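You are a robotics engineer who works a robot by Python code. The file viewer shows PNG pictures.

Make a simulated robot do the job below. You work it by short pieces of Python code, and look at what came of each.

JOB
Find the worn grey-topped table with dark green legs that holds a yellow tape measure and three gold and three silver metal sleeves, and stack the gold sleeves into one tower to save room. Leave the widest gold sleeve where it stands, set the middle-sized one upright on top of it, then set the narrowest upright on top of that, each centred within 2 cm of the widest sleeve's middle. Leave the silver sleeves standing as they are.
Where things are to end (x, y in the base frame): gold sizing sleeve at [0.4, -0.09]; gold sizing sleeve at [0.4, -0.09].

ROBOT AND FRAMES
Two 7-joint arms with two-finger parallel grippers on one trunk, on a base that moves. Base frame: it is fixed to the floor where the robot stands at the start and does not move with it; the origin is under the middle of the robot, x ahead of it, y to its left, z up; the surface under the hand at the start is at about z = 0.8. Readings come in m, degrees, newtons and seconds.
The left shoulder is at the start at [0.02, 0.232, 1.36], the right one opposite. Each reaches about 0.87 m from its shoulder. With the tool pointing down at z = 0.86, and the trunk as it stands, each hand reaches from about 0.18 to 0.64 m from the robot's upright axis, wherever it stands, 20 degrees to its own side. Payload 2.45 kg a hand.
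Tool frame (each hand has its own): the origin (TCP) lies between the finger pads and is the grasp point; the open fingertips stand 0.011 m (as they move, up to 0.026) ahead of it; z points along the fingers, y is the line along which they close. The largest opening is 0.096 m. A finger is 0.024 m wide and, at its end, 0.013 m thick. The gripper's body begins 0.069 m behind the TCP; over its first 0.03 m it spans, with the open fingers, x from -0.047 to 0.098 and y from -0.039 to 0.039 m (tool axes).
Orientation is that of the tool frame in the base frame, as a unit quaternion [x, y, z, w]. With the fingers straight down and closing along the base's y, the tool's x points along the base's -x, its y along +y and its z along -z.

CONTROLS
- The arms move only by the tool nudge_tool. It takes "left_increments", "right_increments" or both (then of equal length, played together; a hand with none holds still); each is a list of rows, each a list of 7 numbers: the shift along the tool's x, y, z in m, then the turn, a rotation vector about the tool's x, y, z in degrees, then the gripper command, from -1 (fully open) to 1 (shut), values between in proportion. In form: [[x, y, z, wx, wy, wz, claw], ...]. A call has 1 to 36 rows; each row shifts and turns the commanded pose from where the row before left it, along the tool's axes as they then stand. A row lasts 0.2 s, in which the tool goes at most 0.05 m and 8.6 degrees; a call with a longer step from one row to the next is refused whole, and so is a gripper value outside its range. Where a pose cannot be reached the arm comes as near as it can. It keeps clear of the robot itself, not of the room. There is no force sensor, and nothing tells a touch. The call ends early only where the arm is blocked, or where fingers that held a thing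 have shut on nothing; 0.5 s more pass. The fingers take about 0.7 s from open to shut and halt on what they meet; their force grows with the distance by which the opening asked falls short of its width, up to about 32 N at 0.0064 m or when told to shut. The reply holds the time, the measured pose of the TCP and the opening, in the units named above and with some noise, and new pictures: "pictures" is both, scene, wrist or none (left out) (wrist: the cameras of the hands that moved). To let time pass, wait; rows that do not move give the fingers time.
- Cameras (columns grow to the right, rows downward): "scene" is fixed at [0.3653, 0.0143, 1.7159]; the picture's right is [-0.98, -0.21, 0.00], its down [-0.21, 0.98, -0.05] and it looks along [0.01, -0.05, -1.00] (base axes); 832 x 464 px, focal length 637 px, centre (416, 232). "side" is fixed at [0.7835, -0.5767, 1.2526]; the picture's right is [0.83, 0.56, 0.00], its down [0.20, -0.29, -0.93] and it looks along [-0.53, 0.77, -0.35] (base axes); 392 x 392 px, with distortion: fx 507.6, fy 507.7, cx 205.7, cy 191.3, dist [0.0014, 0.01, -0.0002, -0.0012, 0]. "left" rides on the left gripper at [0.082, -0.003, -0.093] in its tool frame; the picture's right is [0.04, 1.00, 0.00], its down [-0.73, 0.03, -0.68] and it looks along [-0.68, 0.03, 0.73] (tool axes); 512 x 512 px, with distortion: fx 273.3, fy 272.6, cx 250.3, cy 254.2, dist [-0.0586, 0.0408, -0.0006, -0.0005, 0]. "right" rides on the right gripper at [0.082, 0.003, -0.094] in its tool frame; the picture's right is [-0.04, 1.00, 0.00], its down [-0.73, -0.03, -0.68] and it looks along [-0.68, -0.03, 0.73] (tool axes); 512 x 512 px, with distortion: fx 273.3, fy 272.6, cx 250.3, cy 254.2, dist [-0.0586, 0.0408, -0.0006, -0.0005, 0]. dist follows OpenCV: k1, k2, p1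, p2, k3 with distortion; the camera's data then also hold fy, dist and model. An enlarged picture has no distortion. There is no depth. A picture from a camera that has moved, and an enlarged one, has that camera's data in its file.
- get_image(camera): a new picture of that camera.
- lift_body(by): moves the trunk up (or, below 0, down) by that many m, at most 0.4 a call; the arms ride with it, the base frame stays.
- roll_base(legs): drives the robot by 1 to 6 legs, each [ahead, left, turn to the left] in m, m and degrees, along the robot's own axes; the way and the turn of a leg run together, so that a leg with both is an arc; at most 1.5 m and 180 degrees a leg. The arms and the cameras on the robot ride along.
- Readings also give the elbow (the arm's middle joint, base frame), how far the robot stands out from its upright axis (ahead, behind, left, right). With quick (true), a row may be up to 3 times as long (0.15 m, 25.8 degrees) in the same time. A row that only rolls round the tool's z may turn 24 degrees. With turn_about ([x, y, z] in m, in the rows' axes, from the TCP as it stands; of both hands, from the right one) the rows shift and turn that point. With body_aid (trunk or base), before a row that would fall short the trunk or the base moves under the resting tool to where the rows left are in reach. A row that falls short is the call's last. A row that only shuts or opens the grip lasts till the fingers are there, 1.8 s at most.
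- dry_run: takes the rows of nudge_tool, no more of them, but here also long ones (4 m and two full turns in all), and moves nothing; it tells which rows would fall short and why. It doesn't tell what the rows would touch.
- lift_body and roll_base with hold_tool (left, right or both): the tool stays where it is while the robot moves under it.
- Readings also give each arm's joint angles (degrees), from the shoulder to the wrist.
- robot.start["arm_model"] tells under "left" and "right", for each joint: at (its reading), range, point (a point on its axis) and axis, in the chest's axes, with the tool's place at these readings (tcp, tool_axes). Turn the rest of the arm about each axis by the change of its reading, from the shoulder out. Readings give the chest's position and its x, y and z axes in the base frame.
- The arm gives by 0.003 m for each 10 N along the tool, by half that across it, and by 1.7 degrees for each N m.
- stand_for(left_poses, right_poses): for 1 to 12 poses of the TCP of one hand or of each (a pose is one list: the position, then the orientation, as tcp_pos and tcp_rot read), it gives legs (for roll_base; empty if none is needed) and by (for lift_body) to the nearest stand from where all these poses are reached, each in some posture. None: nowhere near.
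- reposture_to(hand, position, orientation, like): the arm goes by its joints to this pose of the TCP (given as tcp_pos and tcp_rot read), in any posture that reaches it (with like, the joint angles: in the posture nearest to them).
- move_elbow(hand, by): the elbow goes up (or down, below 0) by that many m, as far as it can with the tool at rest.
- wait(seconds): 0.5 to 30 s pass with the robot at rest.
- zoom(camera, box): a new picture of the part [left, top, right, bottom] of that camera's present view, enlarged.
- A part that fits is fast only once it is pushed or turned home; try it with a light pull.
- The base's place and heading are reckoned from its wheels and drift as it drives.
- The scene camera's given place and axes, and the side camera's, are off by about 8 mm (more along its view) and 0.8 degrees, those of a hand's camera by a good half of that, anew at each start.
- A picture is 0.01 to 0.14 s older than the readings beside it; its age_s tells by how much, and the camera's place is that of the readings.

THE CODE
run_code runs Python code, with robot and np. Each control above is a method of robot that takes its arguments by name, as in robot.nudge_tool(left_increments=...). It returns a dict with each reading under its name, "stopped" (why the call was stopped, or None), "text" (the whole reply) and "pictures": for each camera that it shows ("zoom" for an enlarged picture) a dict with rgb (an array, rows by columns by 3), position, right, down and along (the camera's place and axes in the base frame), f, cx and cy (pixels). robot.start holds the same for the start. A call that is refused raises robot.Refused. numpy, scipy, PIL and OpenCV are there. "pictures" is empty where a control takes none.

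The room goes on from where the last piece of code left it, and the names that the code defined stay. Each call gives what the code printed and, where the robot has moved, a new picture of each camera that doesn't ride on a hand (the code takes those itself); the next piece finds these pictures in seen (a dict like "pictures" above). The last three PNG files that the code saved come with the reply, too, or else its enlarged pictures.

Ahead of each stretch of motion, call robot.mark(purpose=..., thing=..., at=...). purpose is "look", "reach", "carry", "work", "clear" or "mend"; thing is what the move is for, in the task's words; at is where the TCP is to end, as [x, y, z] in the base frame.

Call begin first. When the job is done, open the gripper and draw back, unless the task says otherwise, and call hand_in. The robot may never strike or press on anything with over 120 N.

Request:
begin()

```text
The code runs in /workdir/runs/start0.
time_s: 0.0
left_tcp_pos: [0.4368, 0.1212, 1.074]
left_tcp_rot: [0.0, 1.0, 0.0, -0.001]
left_width: 0.0959
left_joint angles: [75.3, 36.7, -84.7, 109.2, -102.5, 90.4, -108.1]
left_elbow: [0.3032, 0.4146, 1.2853]
right_tcp_pos: [0.4124, -0.1837, 1.0454]
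right_tcp_rot: [0.0, 1.0, 0.0, 0.0]
right_width: 0.096
right_joint angles: [53.9, 44.1, -63.9, 115.3, -113.4, 99.6, -116.8]
right_elbow: [0.2401, -0.4522, 1.2139]
trunk travel left (down, up): [-0.526, 0.04]
robot x, y, heading: [-0.0028, -0.0013, -0.1]
stands out: [0.483, 0.279, 0.478, 0.528]
chest position: [0.0059, -0.0, 1.3586]
chest axes: [[1.0, 0.0, -0.0047], [0.0, 1.0, 0.0004], [0.0047, -0.0004, 1.0]]
at 0 s; pictures: scene, side
```

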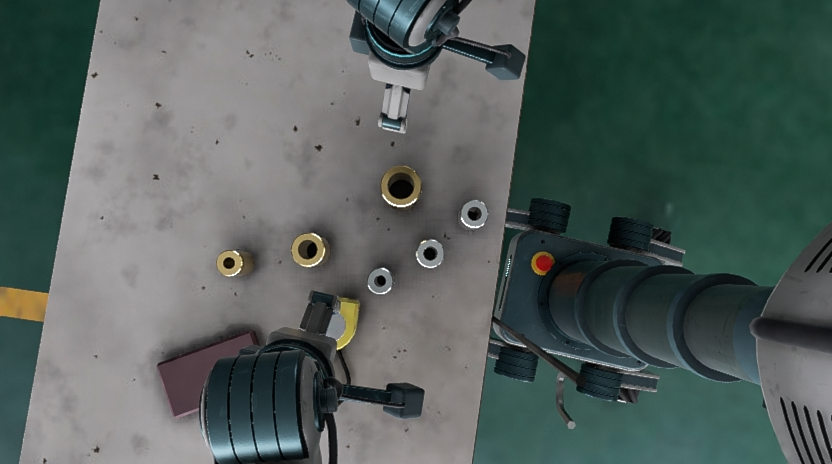

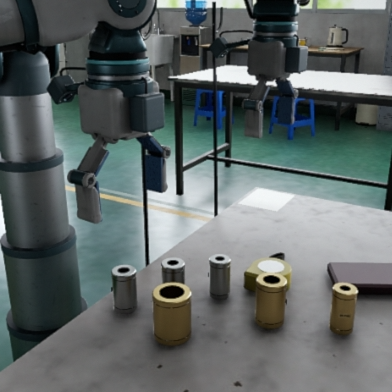

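```python
import numpy as np, cv2
from PIL import Image
print(robot.start.keys())
for k,v in robot.start['pictures'].items():
    print(k,{a:b for a,b in v.items() if a!='rgb'})
z1=robot.zoom(camera='scene',box=[200,150,440,310])
z2=robot.zoom(camera='side',box=[100,230,380,370])
print(z1['text']); print(z2['text'])
for z in (z1,z2):
    p=z['pictures']['zoom']; print(p['rgb'].shape,{a:b for a,b in p.items() if a!='rgb'})
print(robot.start['arm_model'])
```

```text
dict_keys(['stopped', 'text', 'time_s', 'left_tcp_pos', 'left_tcp_rot', 'left_width', 'left_joint angles', 'left_elbow', 'right_tcp_pos', 'right_tcp_rot', 'right_width', 'right_joint angles', 'right_elbow', 'trunk travel left (down, up)', 'robot x, y, heading', 'stands out', 'chest position', 'chest axes', 'pictures', 'arm_model'])
scene {'position': array([0.3653, 0.0143, 1.7159]), 'right': array([-0.9775, -0.2111,  0.    ]), 'down': array([-0.2108,  0.976 , -0.0549]), 'along': array([ 0.0116, -0.0537, -0.9985]), 'f': 637.4, 'cx': 416.0, 'cy': 232.0, 'age_s': 0.041}
right {'position': array([ 0.3299, -0.1815,  1.1399]), 'right': array([4.030e-02, 9.992e-01, 2.000e-04]), 'down': array([ 0.7348, -0.0298,  0.6776]), 'along': array([ 0.6771, -0.0272, -0.7354]), 'f': 273.3, 'cx': 250.3, 'cy': 254.2, 'fy': 272.6, 'dist': array([-0.0586,  0.0408, -0.0006, -0.0005,  0.    ]), 'model': 'radial', 'age_s': 0.035}
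left {'position': array([0.3528, 0.119 , 1.1678]), 'right': array([-3.780e-02,  9.993e-01,  4.000e-04]), 'down': array([0.734 , 0.0274, 0.6786]), 'along': array([ 0.678 ,  0.0259, -0.7345]), 'f': 273.3, 'cx': 250.3, 'cy': 254.2, 'fy': 272.6, 'dist': array([-0.0586,  0.0408, -0.0006, -0.0005,  0.    ]), 'model': 'radial', 'age_s': 0.026}
side {'position': array([ 0.7835, -0.5767,  1.2526]), 'right': array([0.8254, 0.5645, 0.    ]), 'down': array([ 0.2003, -0.2929, -0.9349]), 'along': array([-0.5278,  0.7717, -0.3548]), 'f': 507.6, 'cx': 205.7, 'cy': 191.3, 'fy': 507.7, 'dist': array([ 0.0014,  0.01  , -0.0002, -0.0012,  0.    ]), 'model': 'radial', 'age_s': 0.037}
2.90 times; it has an f, cx and cy of its own
1.40 times; it has an f, cx and cy of its own
(464, 832, 3) {'position': array([0.3653, 0.0143, 1.7159]), 'right': array([-0.9775, -0.2111,  0.    ]), 'down': array([-0.2108,  0.976 , -0.0549]), 'along': array([ 0.0116, -0.0537, -0.9985]), 'f': 1848.5, 'cx': 694.4, 'cy': 237.8, 'age_s': 0.041}
(392, 392, 3) {'position': array([ 0.7835, -0.5767,  1.2526]), 'right': array([0.8254, 0.5645, 0.    ]), 'down': array([ 0.2003, -0.2929, -0.9349]), 'along': array([-0.5278,  0.7717, -0.3548]), 'f': 710.5, 'cx': 147.7, 'cy': 103.1, 'age_s': 0.037}
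{'left': {'at': [75.25, 36.7, -84.73, 109.17, -102.52, 90.37, -108.15], 'range': [[-66.0, 170.0], [-23.0, 147.0], [-147.0, 147.0], [2.0, 144.0], [-164.0, 164.0], [-115.0, 115.0], [-172.0, 172.0]], 'point': [[0.0149, 0.1619, 0.0012], [0.0149, 0.2329, 0.0012], [0.0948, 0.2944, -0.0196], [0.2995, 0.4137, -0.0698], [0.3593, 0.3265, -0.0752], [0.4263, 0.1218, -0.0732], [0.4267, 0.1218, -0.1282]], 'axis': [[0.0, -1.0, 0.0004], [0.2509, 0.0003, 0.968], [-0.7761, -0.5976, 0.2014], [-0.1967, -0.074, -0.9777], [-0.3111, 0.9503, -0.0093], [0.9503, 0.3112, 0.007], [-0.0075, 0.0005, 1.0]], 'slides': [False, False, False, False, False, False, False], 'tcp': [0.4279, 0.1217, -0.2798], 'tool_axes': [[-1.0, 0.0003, -0.0075], [0.0003, 1.0, -0.0005], [0.0075, -0.0005, -1.0]]}, 'right': {'at': [53.86, 44.13, -63.89, 115.3, -113.38, 99.64, -116.77], 'range': [[-66.0, 170.0], [-23.0, 147.0], [-147.0, 147.0], [2.0, 144.0], [-164.0, 164.0], [-115.0, 115.0], [-172.0, 172.0]], 'point': [[0.0149, -0.1609, 0.0013], [0.0149, -0.2319, 0.0014], [0.0747, -0.3036, -0.042], [0.2376, -0.4513, -0.1434], [0.3084, -0.3728, -0.1379], [0.4038, -0.1832, -0.1012], [0.4042, -0.1832, -0.1562]], 'axis': [[0.0, -1.0, 0.0004], [-0.5867, -0.0003, -0.8098], [0.5812, -0.6964, -0.4209], [0.2788, -0.3156, 0.907], [0.4428, 0.8803, 0.1702], [-0.8928, 0.4503, -0.0064], [0.0069, -0.0004, -1.0]], 'slides': [False, False, False, False, False, False, False], 'tcp': [0.4053, -0.1833, -0.3078], 'tool_axes': [[-1.0, -0.0001, -0.0069], [-0.0001, 1.0, -0.0004], [0.0069, -0.0004, -1.0]]}}
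at 0 s; pictures: 002_zoom.png, 003_zoom.png
```

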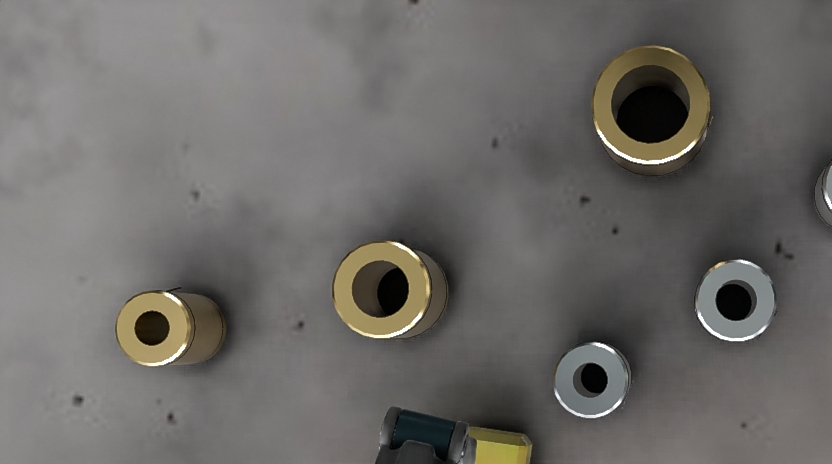

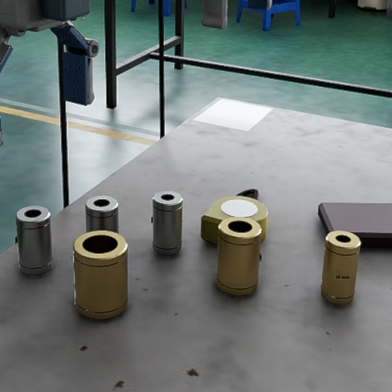

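```python
P0={k:v for k,v in robot.start['pictures'].items()}
im=np.hstack([P0['left']['rgb'],P0['right']['rgb']])
Image.fromarray(im).save('hands.png')
zs={}
for n,b in dict(W=[135,275,210,350],M=[235,263,305,333],N=[308,272,378,342]).items():
    zs[n]=robot.zoom(camera='side',box=b)['pictures']['zoom']
Image.fromarray(np.hstack([zs[n]['rgb'] for n in 'WMN'])).save('side.png')
zt={}
for n,(u,v) in dict(W=(401,188),M=(310,250),N=(234,263)).items():
    zt[n]=robot.zoom(camera='scene',box=[u-70,v-39,u+70,v+39])['pictures']['zoom']
Image.fromarray(np.hstack([zt[n]['rgb'][:,216:616] for n in 'WMN'])).save('top.png')
```

```text
at 0 s; pictures: hands.png, side.png, top.png
```

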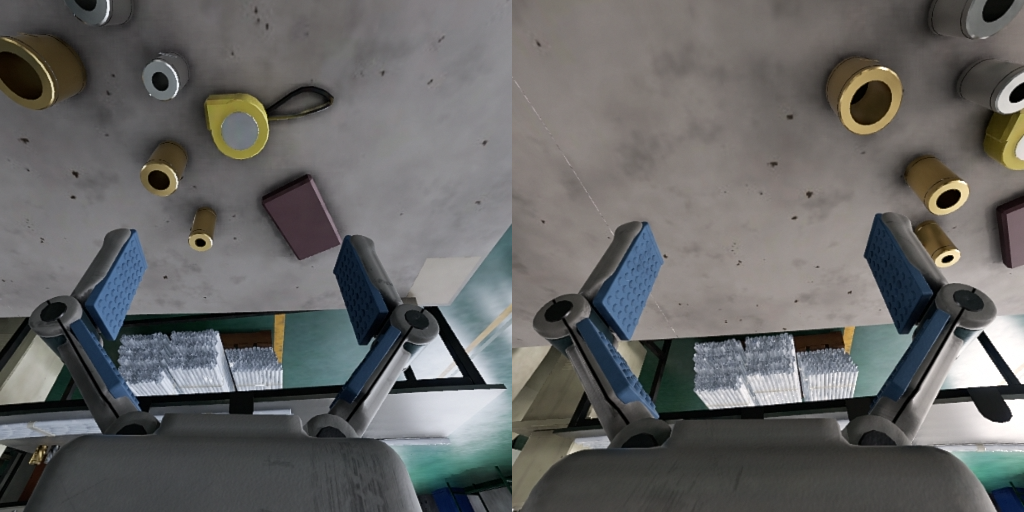

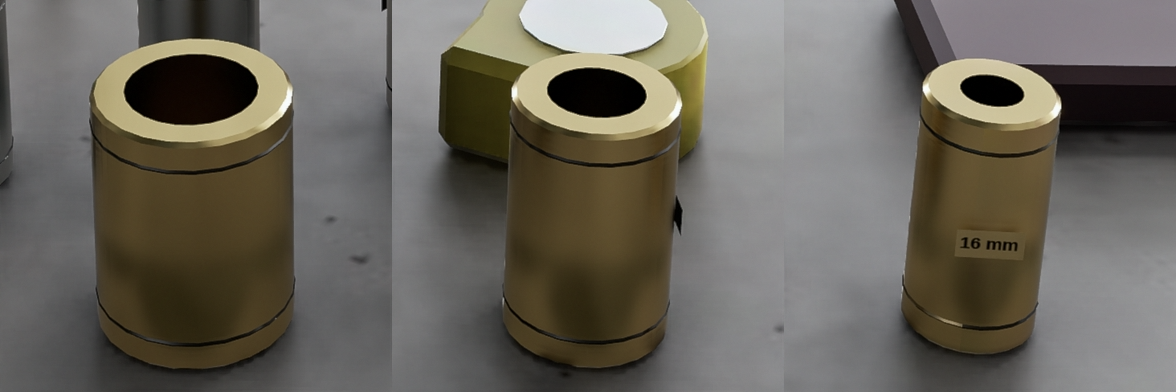

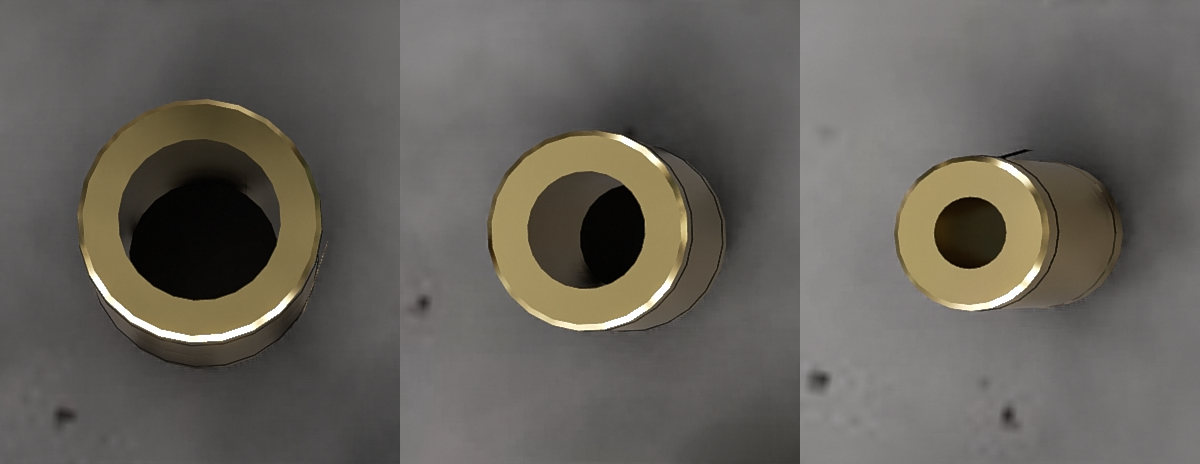

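```python
from scipy.spatial.transform import Rotation as Ro
def ray(p,u,v):
    fx=p['f']; fy=p.get('fy',fx)
    if 'dist' in p:
        K=np.array([[fx,0,p['cx']],[0,fy,p['cy']],[0,0,1]])
        x,y=cv2.undistortPoints(np.array([[[u,v]]],float),K,np.array(p['dist']))[0,0]
    else: x,y=(u-p['cx'])/fx,(v-p['cy'])/fy
    d=x*np.array(p['right'])+y*np.array(p['down'])+np.array(p['along'])
    return np.array(p['position']),d/np.linalg.norm(d)
def tri(rs):
    A=sum(np.eye(3)-np.outer(d,d) for o,d in rs); b=sum((np.eye(3)-np.outer(d,d))@o for o,d in rs)
    X=np.linalg.solve(A,b); return X,[np.linalg.norm(np.cross(X-o,d)) for o,d in rs]
def atz(r,z):
    o,d=r; return o+d*(z-o[2])/d[2]
np.set_printoptions(precision=4,suppress=True)
top=dict(W=(199.5+216,219.5),M=(586-400+216,229.5),N=(970-800+216,232.5))
sd=dict(W=(191,89),M=(597-392,93),N=(993-784,90))
for n in 'WMN':
    print(n,tri([ray(zt[n],*top[n]),ray(zs[n],*sd[n])]),zt[n]['f'],zs[n]['f'])
zr={};zl={}
for n,(u,v) in dict(W=(352,96),M=(426,185),N=(428,244)).items():
    zr[n]=robot.zoom(camera='right',box=[u-48,v-48,u+48,v+48])['pictures']['zoom']
for n,(u,v) in dict(W=(48,70),M=(163,168),N=(202,230)).items():
    zl[n]=robot.zoom(camera='left',box=[u-48,v-48,u+48,v+48])['pictures']['zoom']
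Image.fromarray(np.hstack([zr[n]['rgb'] for n in 'WMN'])).save('r.png')
Image.fromarray(np.hstack([zl[n]['rgb'] for n in 'WMN'])).save('l.png')
print({a:b for a,b in zr['W'].items() if a!='rgb'})
```

```text
W (array([ 0.4024, -0.0917,  0.868 ]), [np.float64(0.006964098198804108), np.float64(0.006964098198804091)]) 3788.1 2653.1
M (array([0.5038, 0.0178, 0.8691]), [np.float64(0.008164360750751245), np.float64(0.008164360750751271)]) 3788.1 2838.7
N (array([0.601 , 0.0578, 0.8689]), [np.float64(0.008566757843949927), np.float64(0.008566757843949951)]) 3788.1 2838.7
{'position': array([ 0.3299, -0.1815,  1.1399]), 'right': array([0.0403, 0.9992, 0.0002]), 'down': array([ 0.7348, -0.0298,  0.6776]), 'along': array([ 0.6771, -0.0272, -0.7354]), 'f': 1409.2, 'cx': -278.3, 'cy': 1087.3, 'age_s': 0.035}
at 0 s; pictures: r.png, l.png
```

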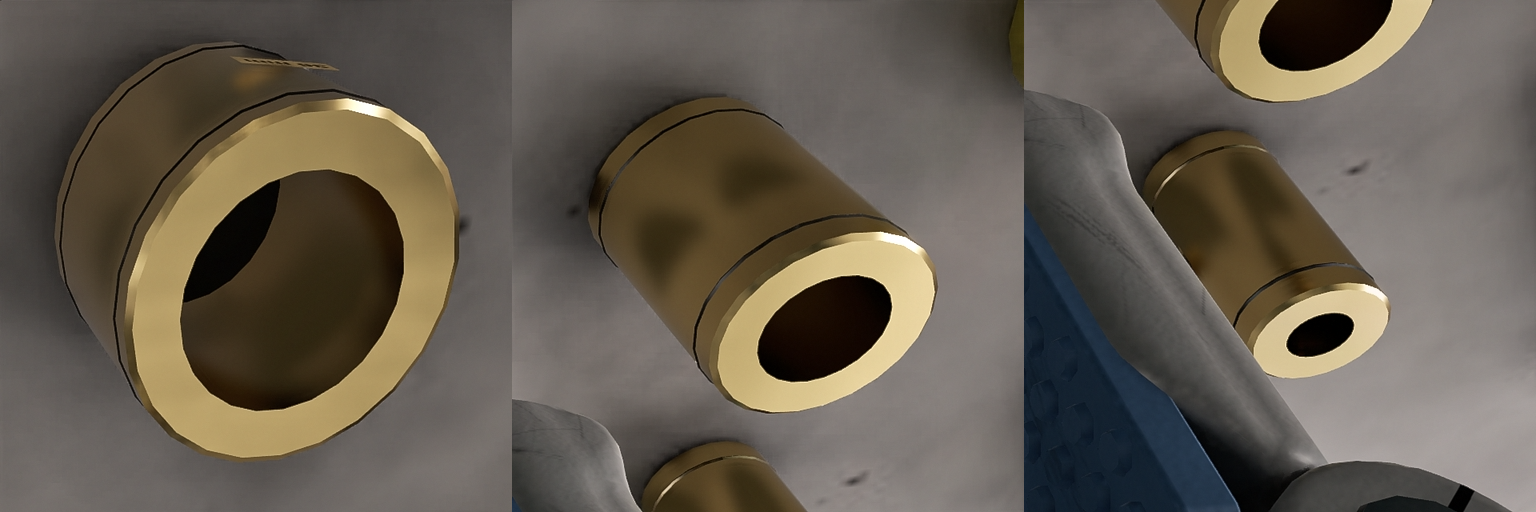

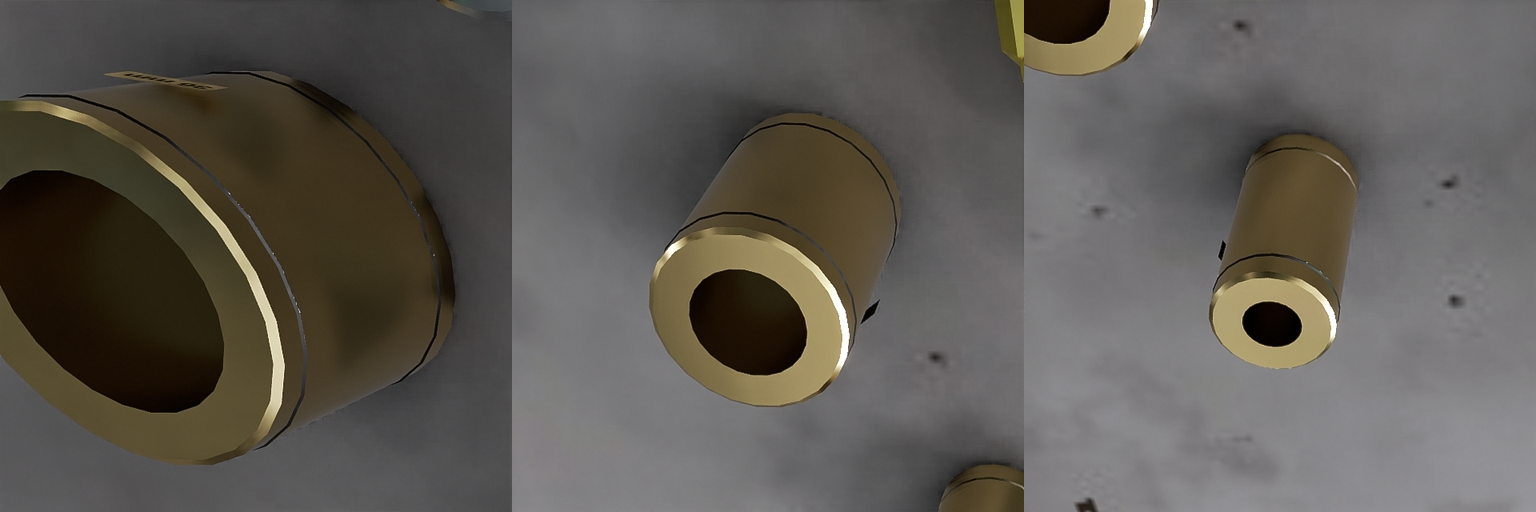

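```python
from scipy.optimize import least_squares
from scipy.ndimage import map_coordinates, gaussian_filter
def camR(p):
    R=np.array([p['right'],p['down'],p['along']]).T
    U,S,Vt=np.linalg.svd(R); return U@Vt
def proj(p,X,o=None,R=None):
    o=np.array(p['position']) if o is None else o; R=camR(p) if R is None else R
    c=(np.atleast_2d(X)-o)@R
    return np.c_[p['f']*c[:,0]/c[:,2]+p['cx'],p.get('fy',p['f'])*c[:,1]/c[:,2]+p['cy']]
def circ(C,r,n=96,a0=0,a1=2*np.pi):
    a=np.linspace(a0,a1,n,endpoint=False); return np.array(C)+r*np.c_[np.cos(a),np.sin(a),0*a]
def back(p,uv,z,o=None,R=None):
    o=np.array(p['position']) if o is None else o; R=camR(p) if R is None else R
    d=np.c_[(uv[:,0]-p['cx'])/p['f'],(uv[:,1]-p['cy'])/p.get('fy',p['f']),np.ones(len(uv))]@R.T
    return o+d*((z-o[2])/d[:,2])[:,None]
def rim(p,uv0,r,z=0.869,w=0.003):
    g=gaussian_filter(np.sqrt(p['rgb'].astype(float)[:,:,:2].mean(2))*0+p['rgb'].astype(float)[:,:,:2].mean(2),0.8)
    C=atz(ray(p,*uv0),z); H,W=g.shape
    for it in range(3):
        s=np.linspace(-w,w,81); pts=[]
        for a in np.linspace(0,2*np.pi,96,endpoint=False):
            uv=proj(p,C+np.outer(r+s,[np.cos(a),np.sin(a),0]))
            if uv.min()<2 or uv[:,0].max()>W-3 or uv[:,1].max()>H-3: continue
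            v=map_coordinates(g,[uv[:,1]-.5,uv[:,0]-.5],order=3,prefilter=False); d=np.gradient(v); i=np.argmax(d)
            pts.append(uv[i])
        pts=np.array(pts); B=back(p,pts,z)
        f=least_squares(lambda q:np.hypot(B[:,0]-q[0],B[:,1]-q[1])-q[2],[C[0],C[1],r],loss='cauchy',f_scale=0.0002)
        C=np.array([f.x[0],f.x[1],z]); r=f.x[2]; w=max(w/2,0.001)
    ok=np.abs(f.fun)<0.0004
    return pts[ok],C,r,np.std(f.fun[ok]),ok.sum()
rb=dict(W=.018,M=.013,N=.008)
ru=dict(W=(293,290),M=(824-512,328),N=(1320-1024,335)); lu=dict(W=(105,290),M=(748-512,322),N=(1272-1024,324))
OBS=[]
for cam,zz,uu in (('scene',zt,top),('side',zs,sd),('right',zr,ru),('left',zl,lu)):
    for n in 'WMN':
        pts,C,r,s,k=rim(zz[n],uu[n],rb[n]); print(cam,n,C,round(r,5),round(r/rb[n],4),round(s,5),k)
        OBS.append(dict(cam=cam,n=n,p=zz[n],pts=pts))
```

```text
scene W [ 0.4079 -0.0873  0.869 ] 0.01818 1.0099 5e-05 96
scene M [0.5108 0.0221 0.869 ] 0.01312 1.0091 4e-05 96
scene N [0.609  0.0616 0.869 ] 0.00802 1.0027 2e-05 96
side W [ 0.3976 -0.0968  0.869 ] 0.0177 0.9831 0.00013 96
side M [0.4975 0.0122 0.869 ] 0.01268 0.9755 0.00011 96
side N [0.5947 0.0498 0.869 ] 0.00768 0.96 9e-05 96
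right W [ 0.3981 -0.086   0.869 ] 0.01853 1.0294 4e-05 96
right M [0.5014 0.027  0.869 ] 0.01334 1.0265 4e-05 96
right N [0.5994 0.067  0.869 ] 0.00808 1.0096 3e-05 96
left W [ 0.4108 -0.0948  0.869 ] 0.01816 1.0087 5e-05 77
left M [0.5121 0.0154 0.869 ] 0.01314 1.0105 4e-05 96
left N [0.609  0.0568 0.869 ] 0.008 0.9994 3e-05 96
at 0 s; pictures: none, as the robot has not moved
```

```python
CAMS=['scene','side','right','left']
SIG=dict(scene=(.005,.005,.009,.5),side=(.005,.005,.009,.5),right=(.003,.003,.004,.3),left=(.003,.003,.004,.3))
def corr(p,e):
    R=camR(p); return np.array(p['position'])+R@e[:3],R@Ro.from_rotvec(e[3:6]).as_matrix()
def unpack(x):
    return {c:x[6*i:6*i+6] for i,c in enumerate(CAMS)},{n:x[24+2*i:26+2*i] for i,n in enumerate('WMN')},x[30],dict(zip('WMN',x[31:34]))
def res(x,OBS):
    E,XY,zt_,RB=unpack(x); out=[]
    for c in CAMS:
        s=SIG[c]; out+=list(E[c][:3]/np.array(s[:3]))+list(E[c][3:]/np.radians(s[3]))
    out+=[(RB[n]-rb[n])/0.0003 for n in 'WMN']
    for ob in OBS:
        o,R=corr(ob['p'],E[ob['cam']]); B=back(ob['p'],ob['pts'],zt_,o,R)
        d=np.hypot(*(B[:,:2]-XY[ob['n']]).T)-RB[ob['n']]
        out+=list(d/0.0005)
    return np.array(out)
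x0=np.r_[np.zeros(24),.403,-.09,.505,.02,.603,.06,.869,.018,.013,.008]
f=least_squares(res,x0,args=(OBS,),x_scale=0.001); E,XY,ZT,RB=unpack(f.x)
sdv=np.sqrt(np.diag(np.linalg.inv(f.jac.T@f.jac)))
print(f.cost,XY,ZT,RB,sdv[24:]); [print(c,E[c][:3],np.degrees(E[c][3:])) for c in CAMS]
def overlay(p,cam,circles):
    im=p['rgb'].copy(); o,R=corr(p,E[cam])
    for C,r in circles:
        for u,v in proj(p,circ(C,r,48),o,R):
            cv2.circle(im,(int(round((u-.5)*16)),int(round((v-.5)*16))),10,(255,0,0),-1,cv2.LINE_AA,4)
    return im
ro=dict(W=.0275,M=.0228,N=.0175)
Image.fromarray(np.hstack([overlay(zs[n],'side',[([*XY[n],ZT],RB[n]),([*XY[n],ZT-.0015],ro[n]),([*XY[n],ZT-.0685],ro[n])]) for n in 'WMN'])).save('side.png')
Image.fromarray(np.hstack([overlay(zr[n],'right',[([*XY[n],ZT],RB[n]),([*XY[n],ZT-.0015],ro[n]),([*XY[n],ZT-.0685],ro[n])]) for n in 'WMN'])).save('r.png')
q=[0,1,0,0]
print(robot.stand_for(left_poses=[[*XY['M'],.85,*q],[*XY['N'],.85,*q],[*XY['N'],1.0,*q],[*XY['W'],.92,*q],[*XY['W'],1.07,*q]])['text'])
```

```text
184.62443598669742 {'W': array([ 0.4054, -0.0933]), 'M': array([0.5045, 0.0144]), 'N': array([0.5997, 0.0536])} 0.878580717976754 {'W': np.float64(0.0176033978944937), 'M': np.float64(0.012712643504120855), 'N': np.float64(0.00774968321395007)} [0.0022 0.0021 0.0024 0.0022 0.0028 0.0023 0.0031 0.0001 0.0001 0.0001]
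scene [ 0.0023 -0.0034  0.0129] [ 0.293   0.0989 -0.5489]
side [ 0.0056 -0.0154  0.0045] [-0.6829  0.1339 -0.2759]
right [-0.0011  0.0006  0.0083] [-0.9916 -0.2315  0.1396]
left [-0.0003 -0.0028 -0.0033] [-0.2705 -0.6228 -0.0699]
legs: [[0.075, 0.0, 0.0]]
by: -0.2
at 0 s; pictures: scene, side, side.png, r.png
```

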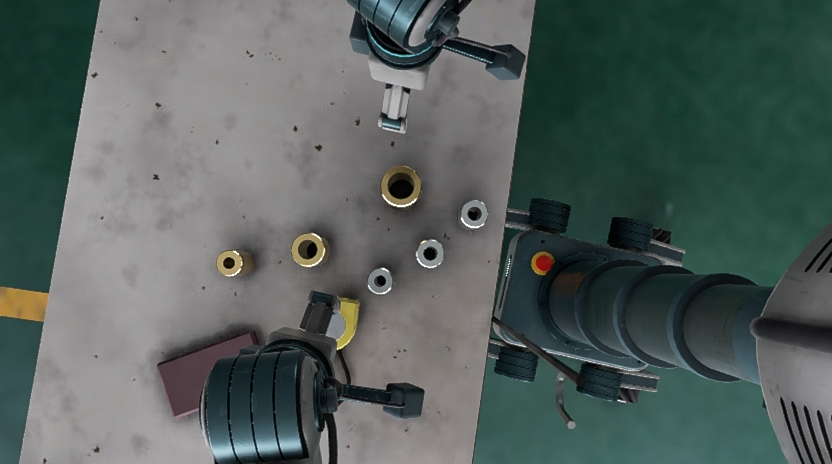

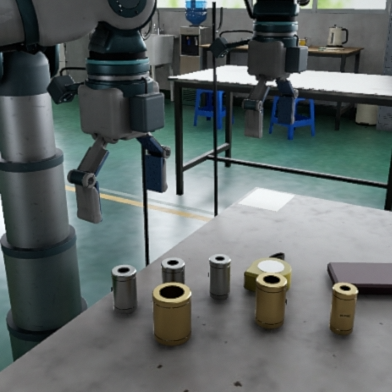

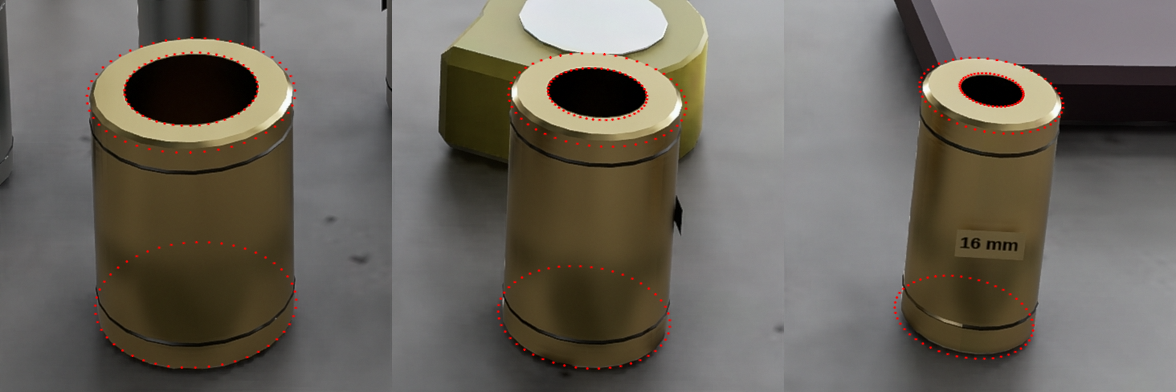

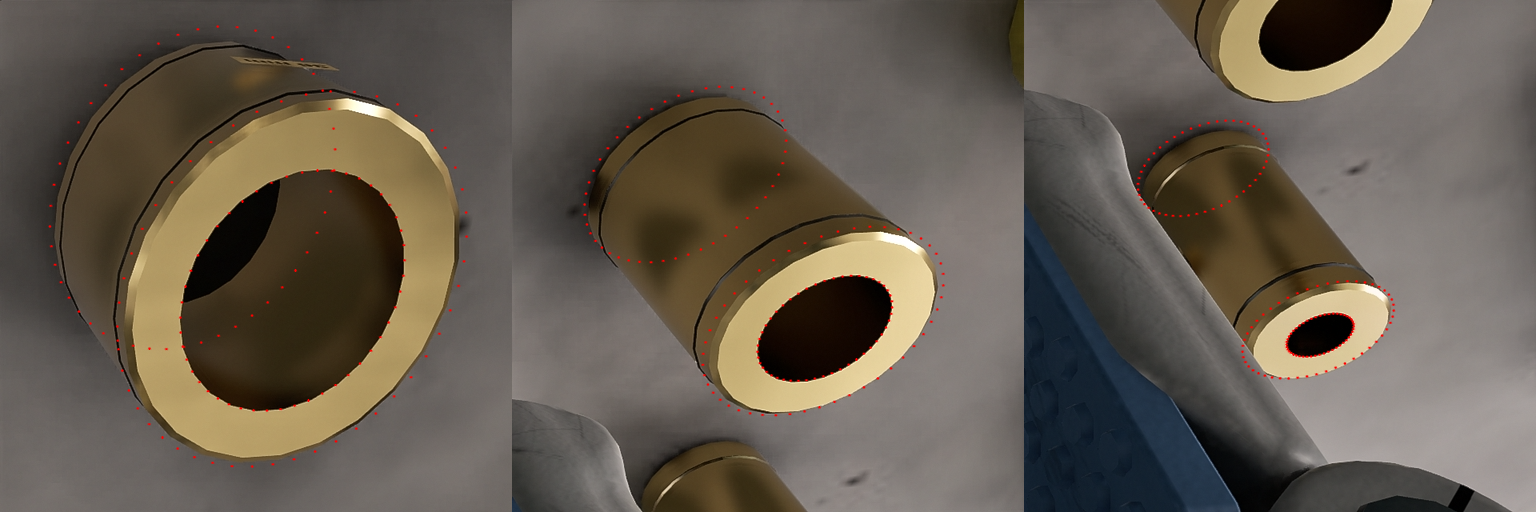

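```python
R0=Ro.from_quat([0,1,0,0])
def ori(yaw,tilt): return Ro.from_euler('z',yaw,degrees=True)*Ro.from_euler('y',-tilt,degrees=True)*R0
print(ori(0,20).as_matrix())
CMD={h:(np.array(robot.start[h+'_tcp_pos']),Ro.from_quat(robot.start[h+'_tcp_rot'])) for h in('left','right')}
def rows_to(start,poses,g):
    p,R=start; rows=[]
    for i,(p2,R2) in enumerate(poses):
        rows.append([*map(float,R.inv().apply(np.array(p2)-p)),*map(float,(R.inv()*R2).as_rotvec(degrees=True)),float(g[i] if np.ndim(g) else g)]); p,R=np.array(p2),R2
    return rows
for yaw,tilt in ((0,0),(-20,10),(-20,15),(-20,20),(0,20),(-20,25)):
    R=ori(yaw,tilt)
    ps=[([*XY['M'],.95],R),([*XY['M'],.86],R),([*XY['M'],.96],R),([*XY['W'],.96],R),([*XY['W'],.925],R),([*XY['W'],1.0],R),([*XY['N'],.96],R),([*XY['N'],.86],R),([*XY['N'],.96],R),([*XY['W'],1.03],R),([*XY['W'],.99],R),([*XY['W'],1.08],R)]
    r=robot.dry_run(left_increments=rows_to(CMD['left'],ps,-1)); print(yaw,tilt,r['text'],'\n')
```

```text
[[-0.9397  0.      0.342 ]
 [ 0.      1.      0.    ]
 [-0.342   0.     -0.9397]]
0 0 left hand would fall short: row 5, 8 (row 5: the arm would meet the other arm; short by 0.019 m and 0.0 degrees; another posture of the arm reaches the last pose; with body_aid the robot looks for a place from which the rows are in reach) 

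-20 10 every row is in reach 

-20 15 every row is in reach 

-20 20 every row is in reach 

0 20 every row is in reach 

-20 25 every row is in reach
at 0 s; pictures: scene, side
```

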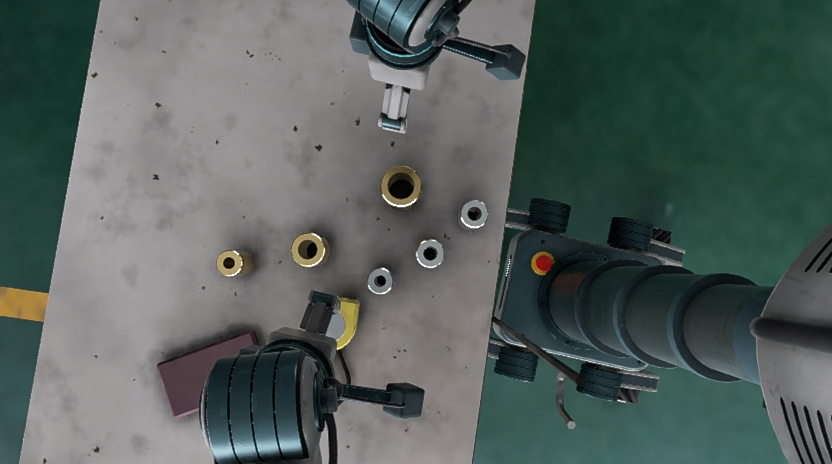

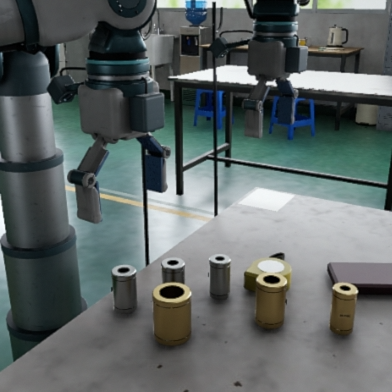

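```python
from scipy.spatial.transform import Slerp
RG=ori(-20,15)
def ease(n):
    t=np.arange(1,n+1)/n; return 0.5-0.5*np.cos(np.pi*t)
def curve(pts,rad=0.03):
    pts=[np.array(p,float) for p in pts]; out=[pts[0]]
    for a,b,c in zip(pts,pts[1:],pts[2:]):
        r1=min(rad,np.linalg.norm(b-a)/2); r2=min(rad,np.linalg.norm(c-b)/2)
        s=b+(a-b)/np.linalg.norm(a-b)*r1; e=b+(c-b)/np.linalg.norm(c-b)*r2
        out+=[(1-t)**2*s+2*t*(1-t)*b+t*t*e for t in np.linspace(0,1,12)]
    out.append(pts[-1]); out=np.array(out)
    return out,np.r_[0,np.cumsum(np.linalg.norm(np.diff(out,axis=0),axis=1))]
def path(h,via,R2=None,n=None,rad=0.03,step=0.035):
    p,R=CMD[h]; R2=R if R2 is None else R2
    c,s=curve([p,*via],rad); ang=np.degrees((R.inv()*R2).magnitude())
    if n is None: n=int(max(3,np.ceil(1.58*s[-1]/step),np.ceil(1.58*ang/8)))
    e=ease(n); sl=Slerp([0,1],Ro.concatenate([R,R2]))
    return [(np.array([np.interp(t*s[-1],s,c[:,k]) for k in range(3)]),sl(min(t,1))) for t in e]
def show(r):
    print({k:r[k] for k in('stopped','time_s','left_tcp_pos','left_tcp_rot','left_width','left_joint angles','right_tcp_pos','chest position','robot x, y, heading')})
    print('cmd',CMD['left'][0],'rot err',(Ro.from_quat(r['left_tcp_rot'])*CMD['left'][1].inv()).as_rotvec(degrees=True))
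preM=np.array([*XY['M'],.925])
pl=path('left',[preM],RG,n=12); pr=path('right',[[.36,-.31,1.05]],ori(55,0),n=12)
L=rows_to(CMD['left'],pl,-1); Rr=rows_to(CMD['right'],pr,-1)
d=robot.dry_run(left_increments=L,right_increments=Rr); print(d['text'])
if 'every row is in reach' in d['text']:
    robot.mark(purpose='reach',thing='middle-sized gold sleeve',at=[float(v) for v in preM])
    r=robot.nudge_tool(left_increments=L,right_increments=Rr,pictures='wrist'); CMD['left']=pl[-1]; CMD['right']=pr[-1]
    print(r['text']); show(r)
    Image.fromarray(np.hstack([r['pictures'][h]['rgb'] for h in('left','right')])).save('hands.png')
```

```text
right hand would fall short: row 10, 11 (row 10: joint 7 at its end (1 is at the shoulder); short by 0.003 m and 1.0 degrees; another posture of the arm reaches the last pose; with body_aid the robot looks for a place from which the rows are in reach)
at 0 s; pictures: scene, side
```

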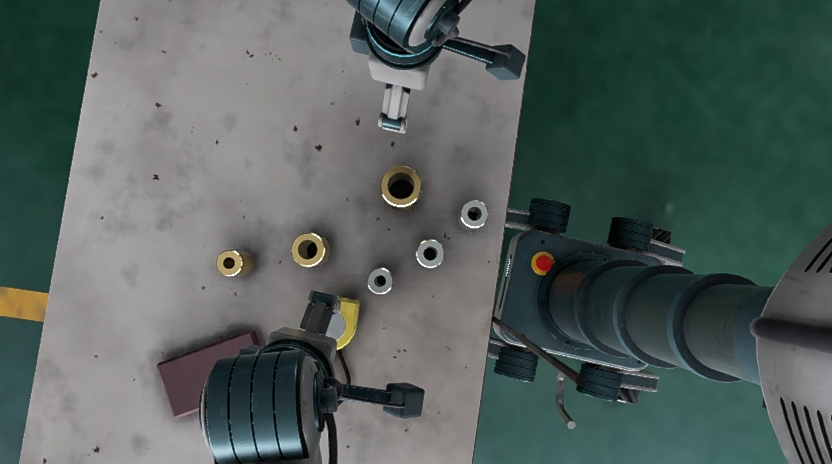

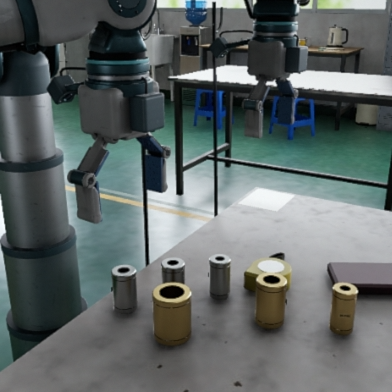

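```python
pl=path('left',[preM],RG,n=10); pr=path('right',[[.41,-.305,1.08]],ori(25,0),n=10)
L=rows_to(CMD['left'],pl,-1); Rr=rows_to(CMD['right'],pr,-1)
d=robot.dry_run(left_increments=L,right_increments=Rr); print(d['text'])
if 'every row is in reach' in d['text']:
    robot.mark(purpose='reach',thing='middle-sized gold sleeve',at=[float(v) for v in preM])
    r=robot.nudge_tool(left_increments=L,right_increments=Rr,pictures='wrist'); CMD['left']=pl[-1]; CMD['right']=pr[-1]
    print(r['text']); show(r)
    Image.fromarray(np.hstack([r['pictures'][h]['rgb'] for h in('left','right')])).save('hands.png')
```

```text
every row is in reach
time_s: 2.4
left_tcp_pos: [0.4626, 0.0804, 1.0175]
left_tcp_rot: [0.067, 0.997, -0.005, 0.046]
left_width: 0.0959
left_joint angles: [76.3, 29.6, -95.0, 101.7, -109.3, 78.5, -113.1]
left_elbow: [0.3242, 0.3766, 1.2842]
right_tcp_pos: [0.4102, -0.2336, 1.059]
right_tcp_rot: [-0.089, 0.996, 0.002, -0.002]
right_width: 0.096
right_joint angles: [54.7, 52.0, -62.6, 116.9, -109.4, 97.6, -131.7]
right_elbow: [0.218, -0.4864, 1.2355]
left joints allow a turn about the tool's z of: [60.0, -310.0]
right joints allow a turn about the tool's z of: [310.0, -40.0]
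trunk travel left (down, up): [-0.526, 0.041]
robot x, y, heading: [-0.0028, -0.0014, -0.1]
stands out: [0.504, 0.279, 0.439, 0.563]
chest position: [0.0055, -0.0016, 1.3583]
chest axes: [[1.0, 0.0, -0.0047], [0.0, 1.0, 0.001], [0.0047, -0.001, 1.0]]
stopped in row 6 (left hand): the arm was blocked; the commanded pose is now the measured one
{'stopped': 'stopped in row 6 (left hand): the arm was blocked; the commanded pose is now the measured one', 'time_s': 2.4, 'left_tcp_pos': [0.4626, 0.0804, 1.0175], 'left_tcp_rot': [0.067, 0.997, -0.005, 0.046], 'left_width': 0.0959, 'left_joint angles': [76.3, 29.6, -95.0, 101.7, -109.3, 78.5, -113.1], 'right_tcp_pos': [0.4102, -0.2336, 1.059], 'chest position': [0.0055, -0.0016, 1.3583], 'robot x, y, heading': [-0.0028, -0.0014, -0.1]}
cmd [0.5045 0.0144 0.925 ] rot err [ 2.1154  9.4901 12.2528]
at 2 s; pictures: scene, side, hands.png
```

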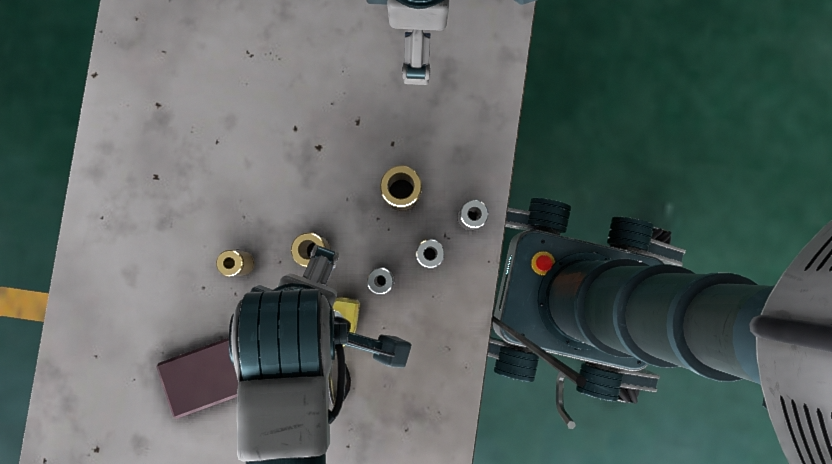

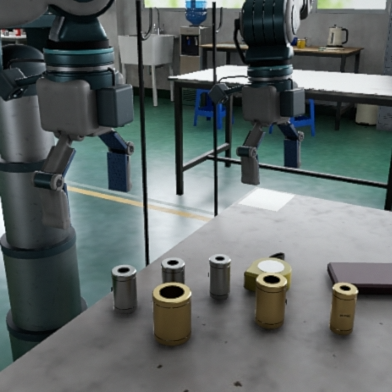

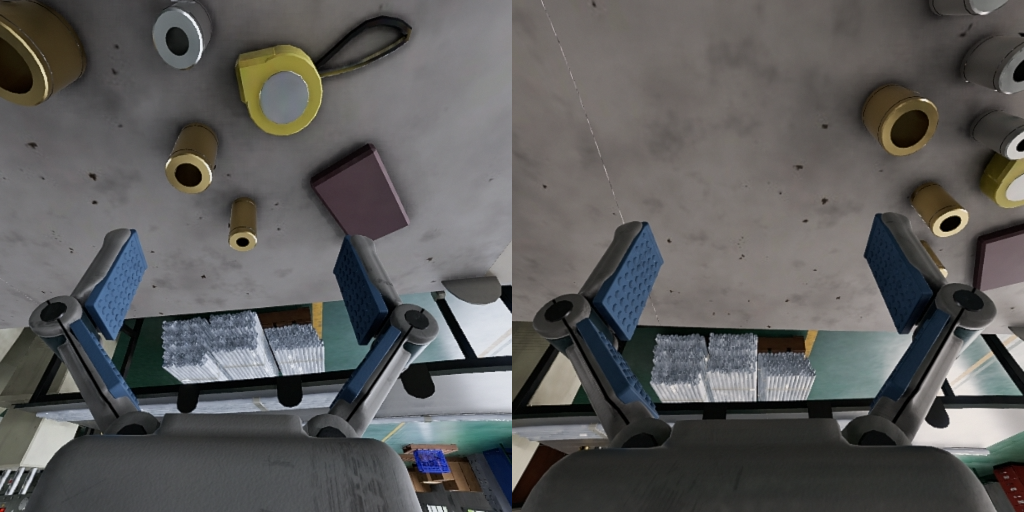

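```python
r1=r
CMD={h:(np.array(r[h+'_tcp_pos']),Ro.from_quat(r[h+'_tcp_rot'])) for h in('left','right')}
for i,(p,R) in enumerate(pl): print(i+1,p,pr[i][0])
a=robot.zoom(camera='side',box=[120,0,330,210])['pictures']['zoom']['rgb']
b=robot.zoom(camera='side',box=[190,0,320,130])['pictures']['zoom']['rgb']
c=robot.zoom(camera='side',box=[110,120,270,280])['pictures']['zoom']['rgb']
Image.fromarray(np.hstack([a,b,c])).resize((1764,588),Image.LANCZOS).save('side.png')
a=robot.zoom(camera='left',box=[342,200,512,370])['pictures']['zoom']['rgb']
b=robot.zoom(camera='left',box=[256,256,512,512])['pictures']['zoom']['rgb']
Image.fromarray(np.hstack([a,b])).save('l.png')
Image.fromarray(robot.zoom(camera='scene',box=[130,230,550,464])['pictures']['zoom']['rgb']).save('top.png')
```

```text
1 [0.4385 0.1186 1.0704] [ 0.4123 -0.1867  1.0462]
2 [0.4433 0.111  1.0598] [ 0.4122 -0.1953  1.0487]
3 [0.4508 0.0992 1.0433] [ 0.4119 -0.2087  1.0525]
4 [0.4602 0.0843 1.0225] [ 0.4116 -0.2256  1.0574]
5 [0.4707 0.0678 0.9995] [ 0.4112 -0.2443  1.0627]
6 [0.4811 0.0513 0.9765] [ 0.4108 -0.2631  1.068 ]
7 [0.4906 0.0364 0.9557] [ 0.4105 -0.28    1.0729]
8 [0.498  0.0246 0.9392] [ 0.4102 -0.2934  1.0767]
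9 [0.5028 0.017  0.9286] [ 0.4101 -0.302   1.0792]
10 [0.5045 0.0144 0.925 ] [ 0.41  -0.305  1.08 ]
at 2 s; pictures: side.png, l.png, top.png
```

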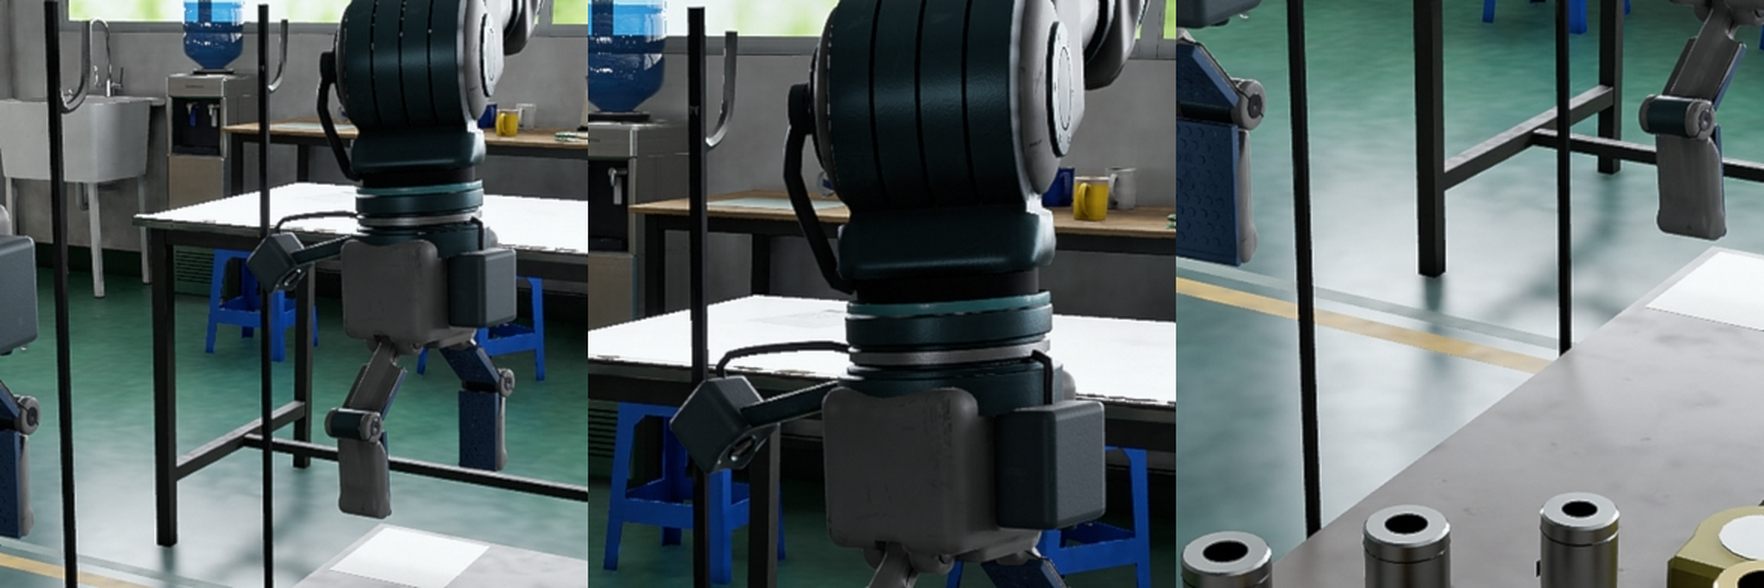

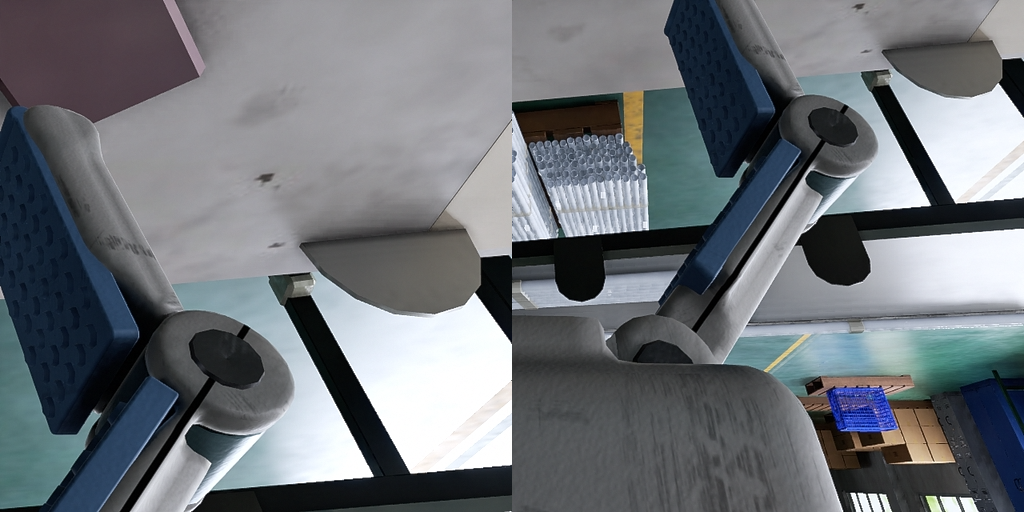

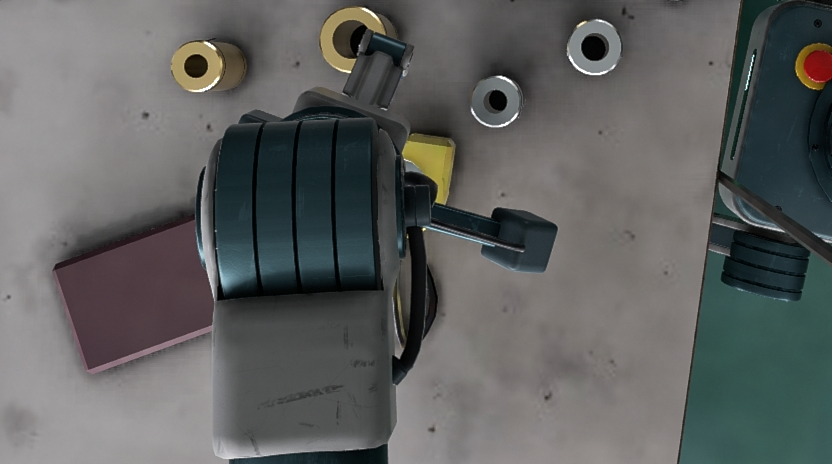

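```python
zp=robot.zoom(camera='scene',box=[400,296,700,464])['pictures']['zoom']
Image.fromarray(zp['rgb']).resize((1664,928),Image.LANCZOS).save('top.png')
zq=robot.zoom(camera='side',box=[125,0,235,110])['pictures']['zoom']
Image.fromarray(zq['rgb']).resize((1176,1176),Image.LANCZOS).save('side.png')
```

```text
at 2 s; pictures: top.png, side.png
```

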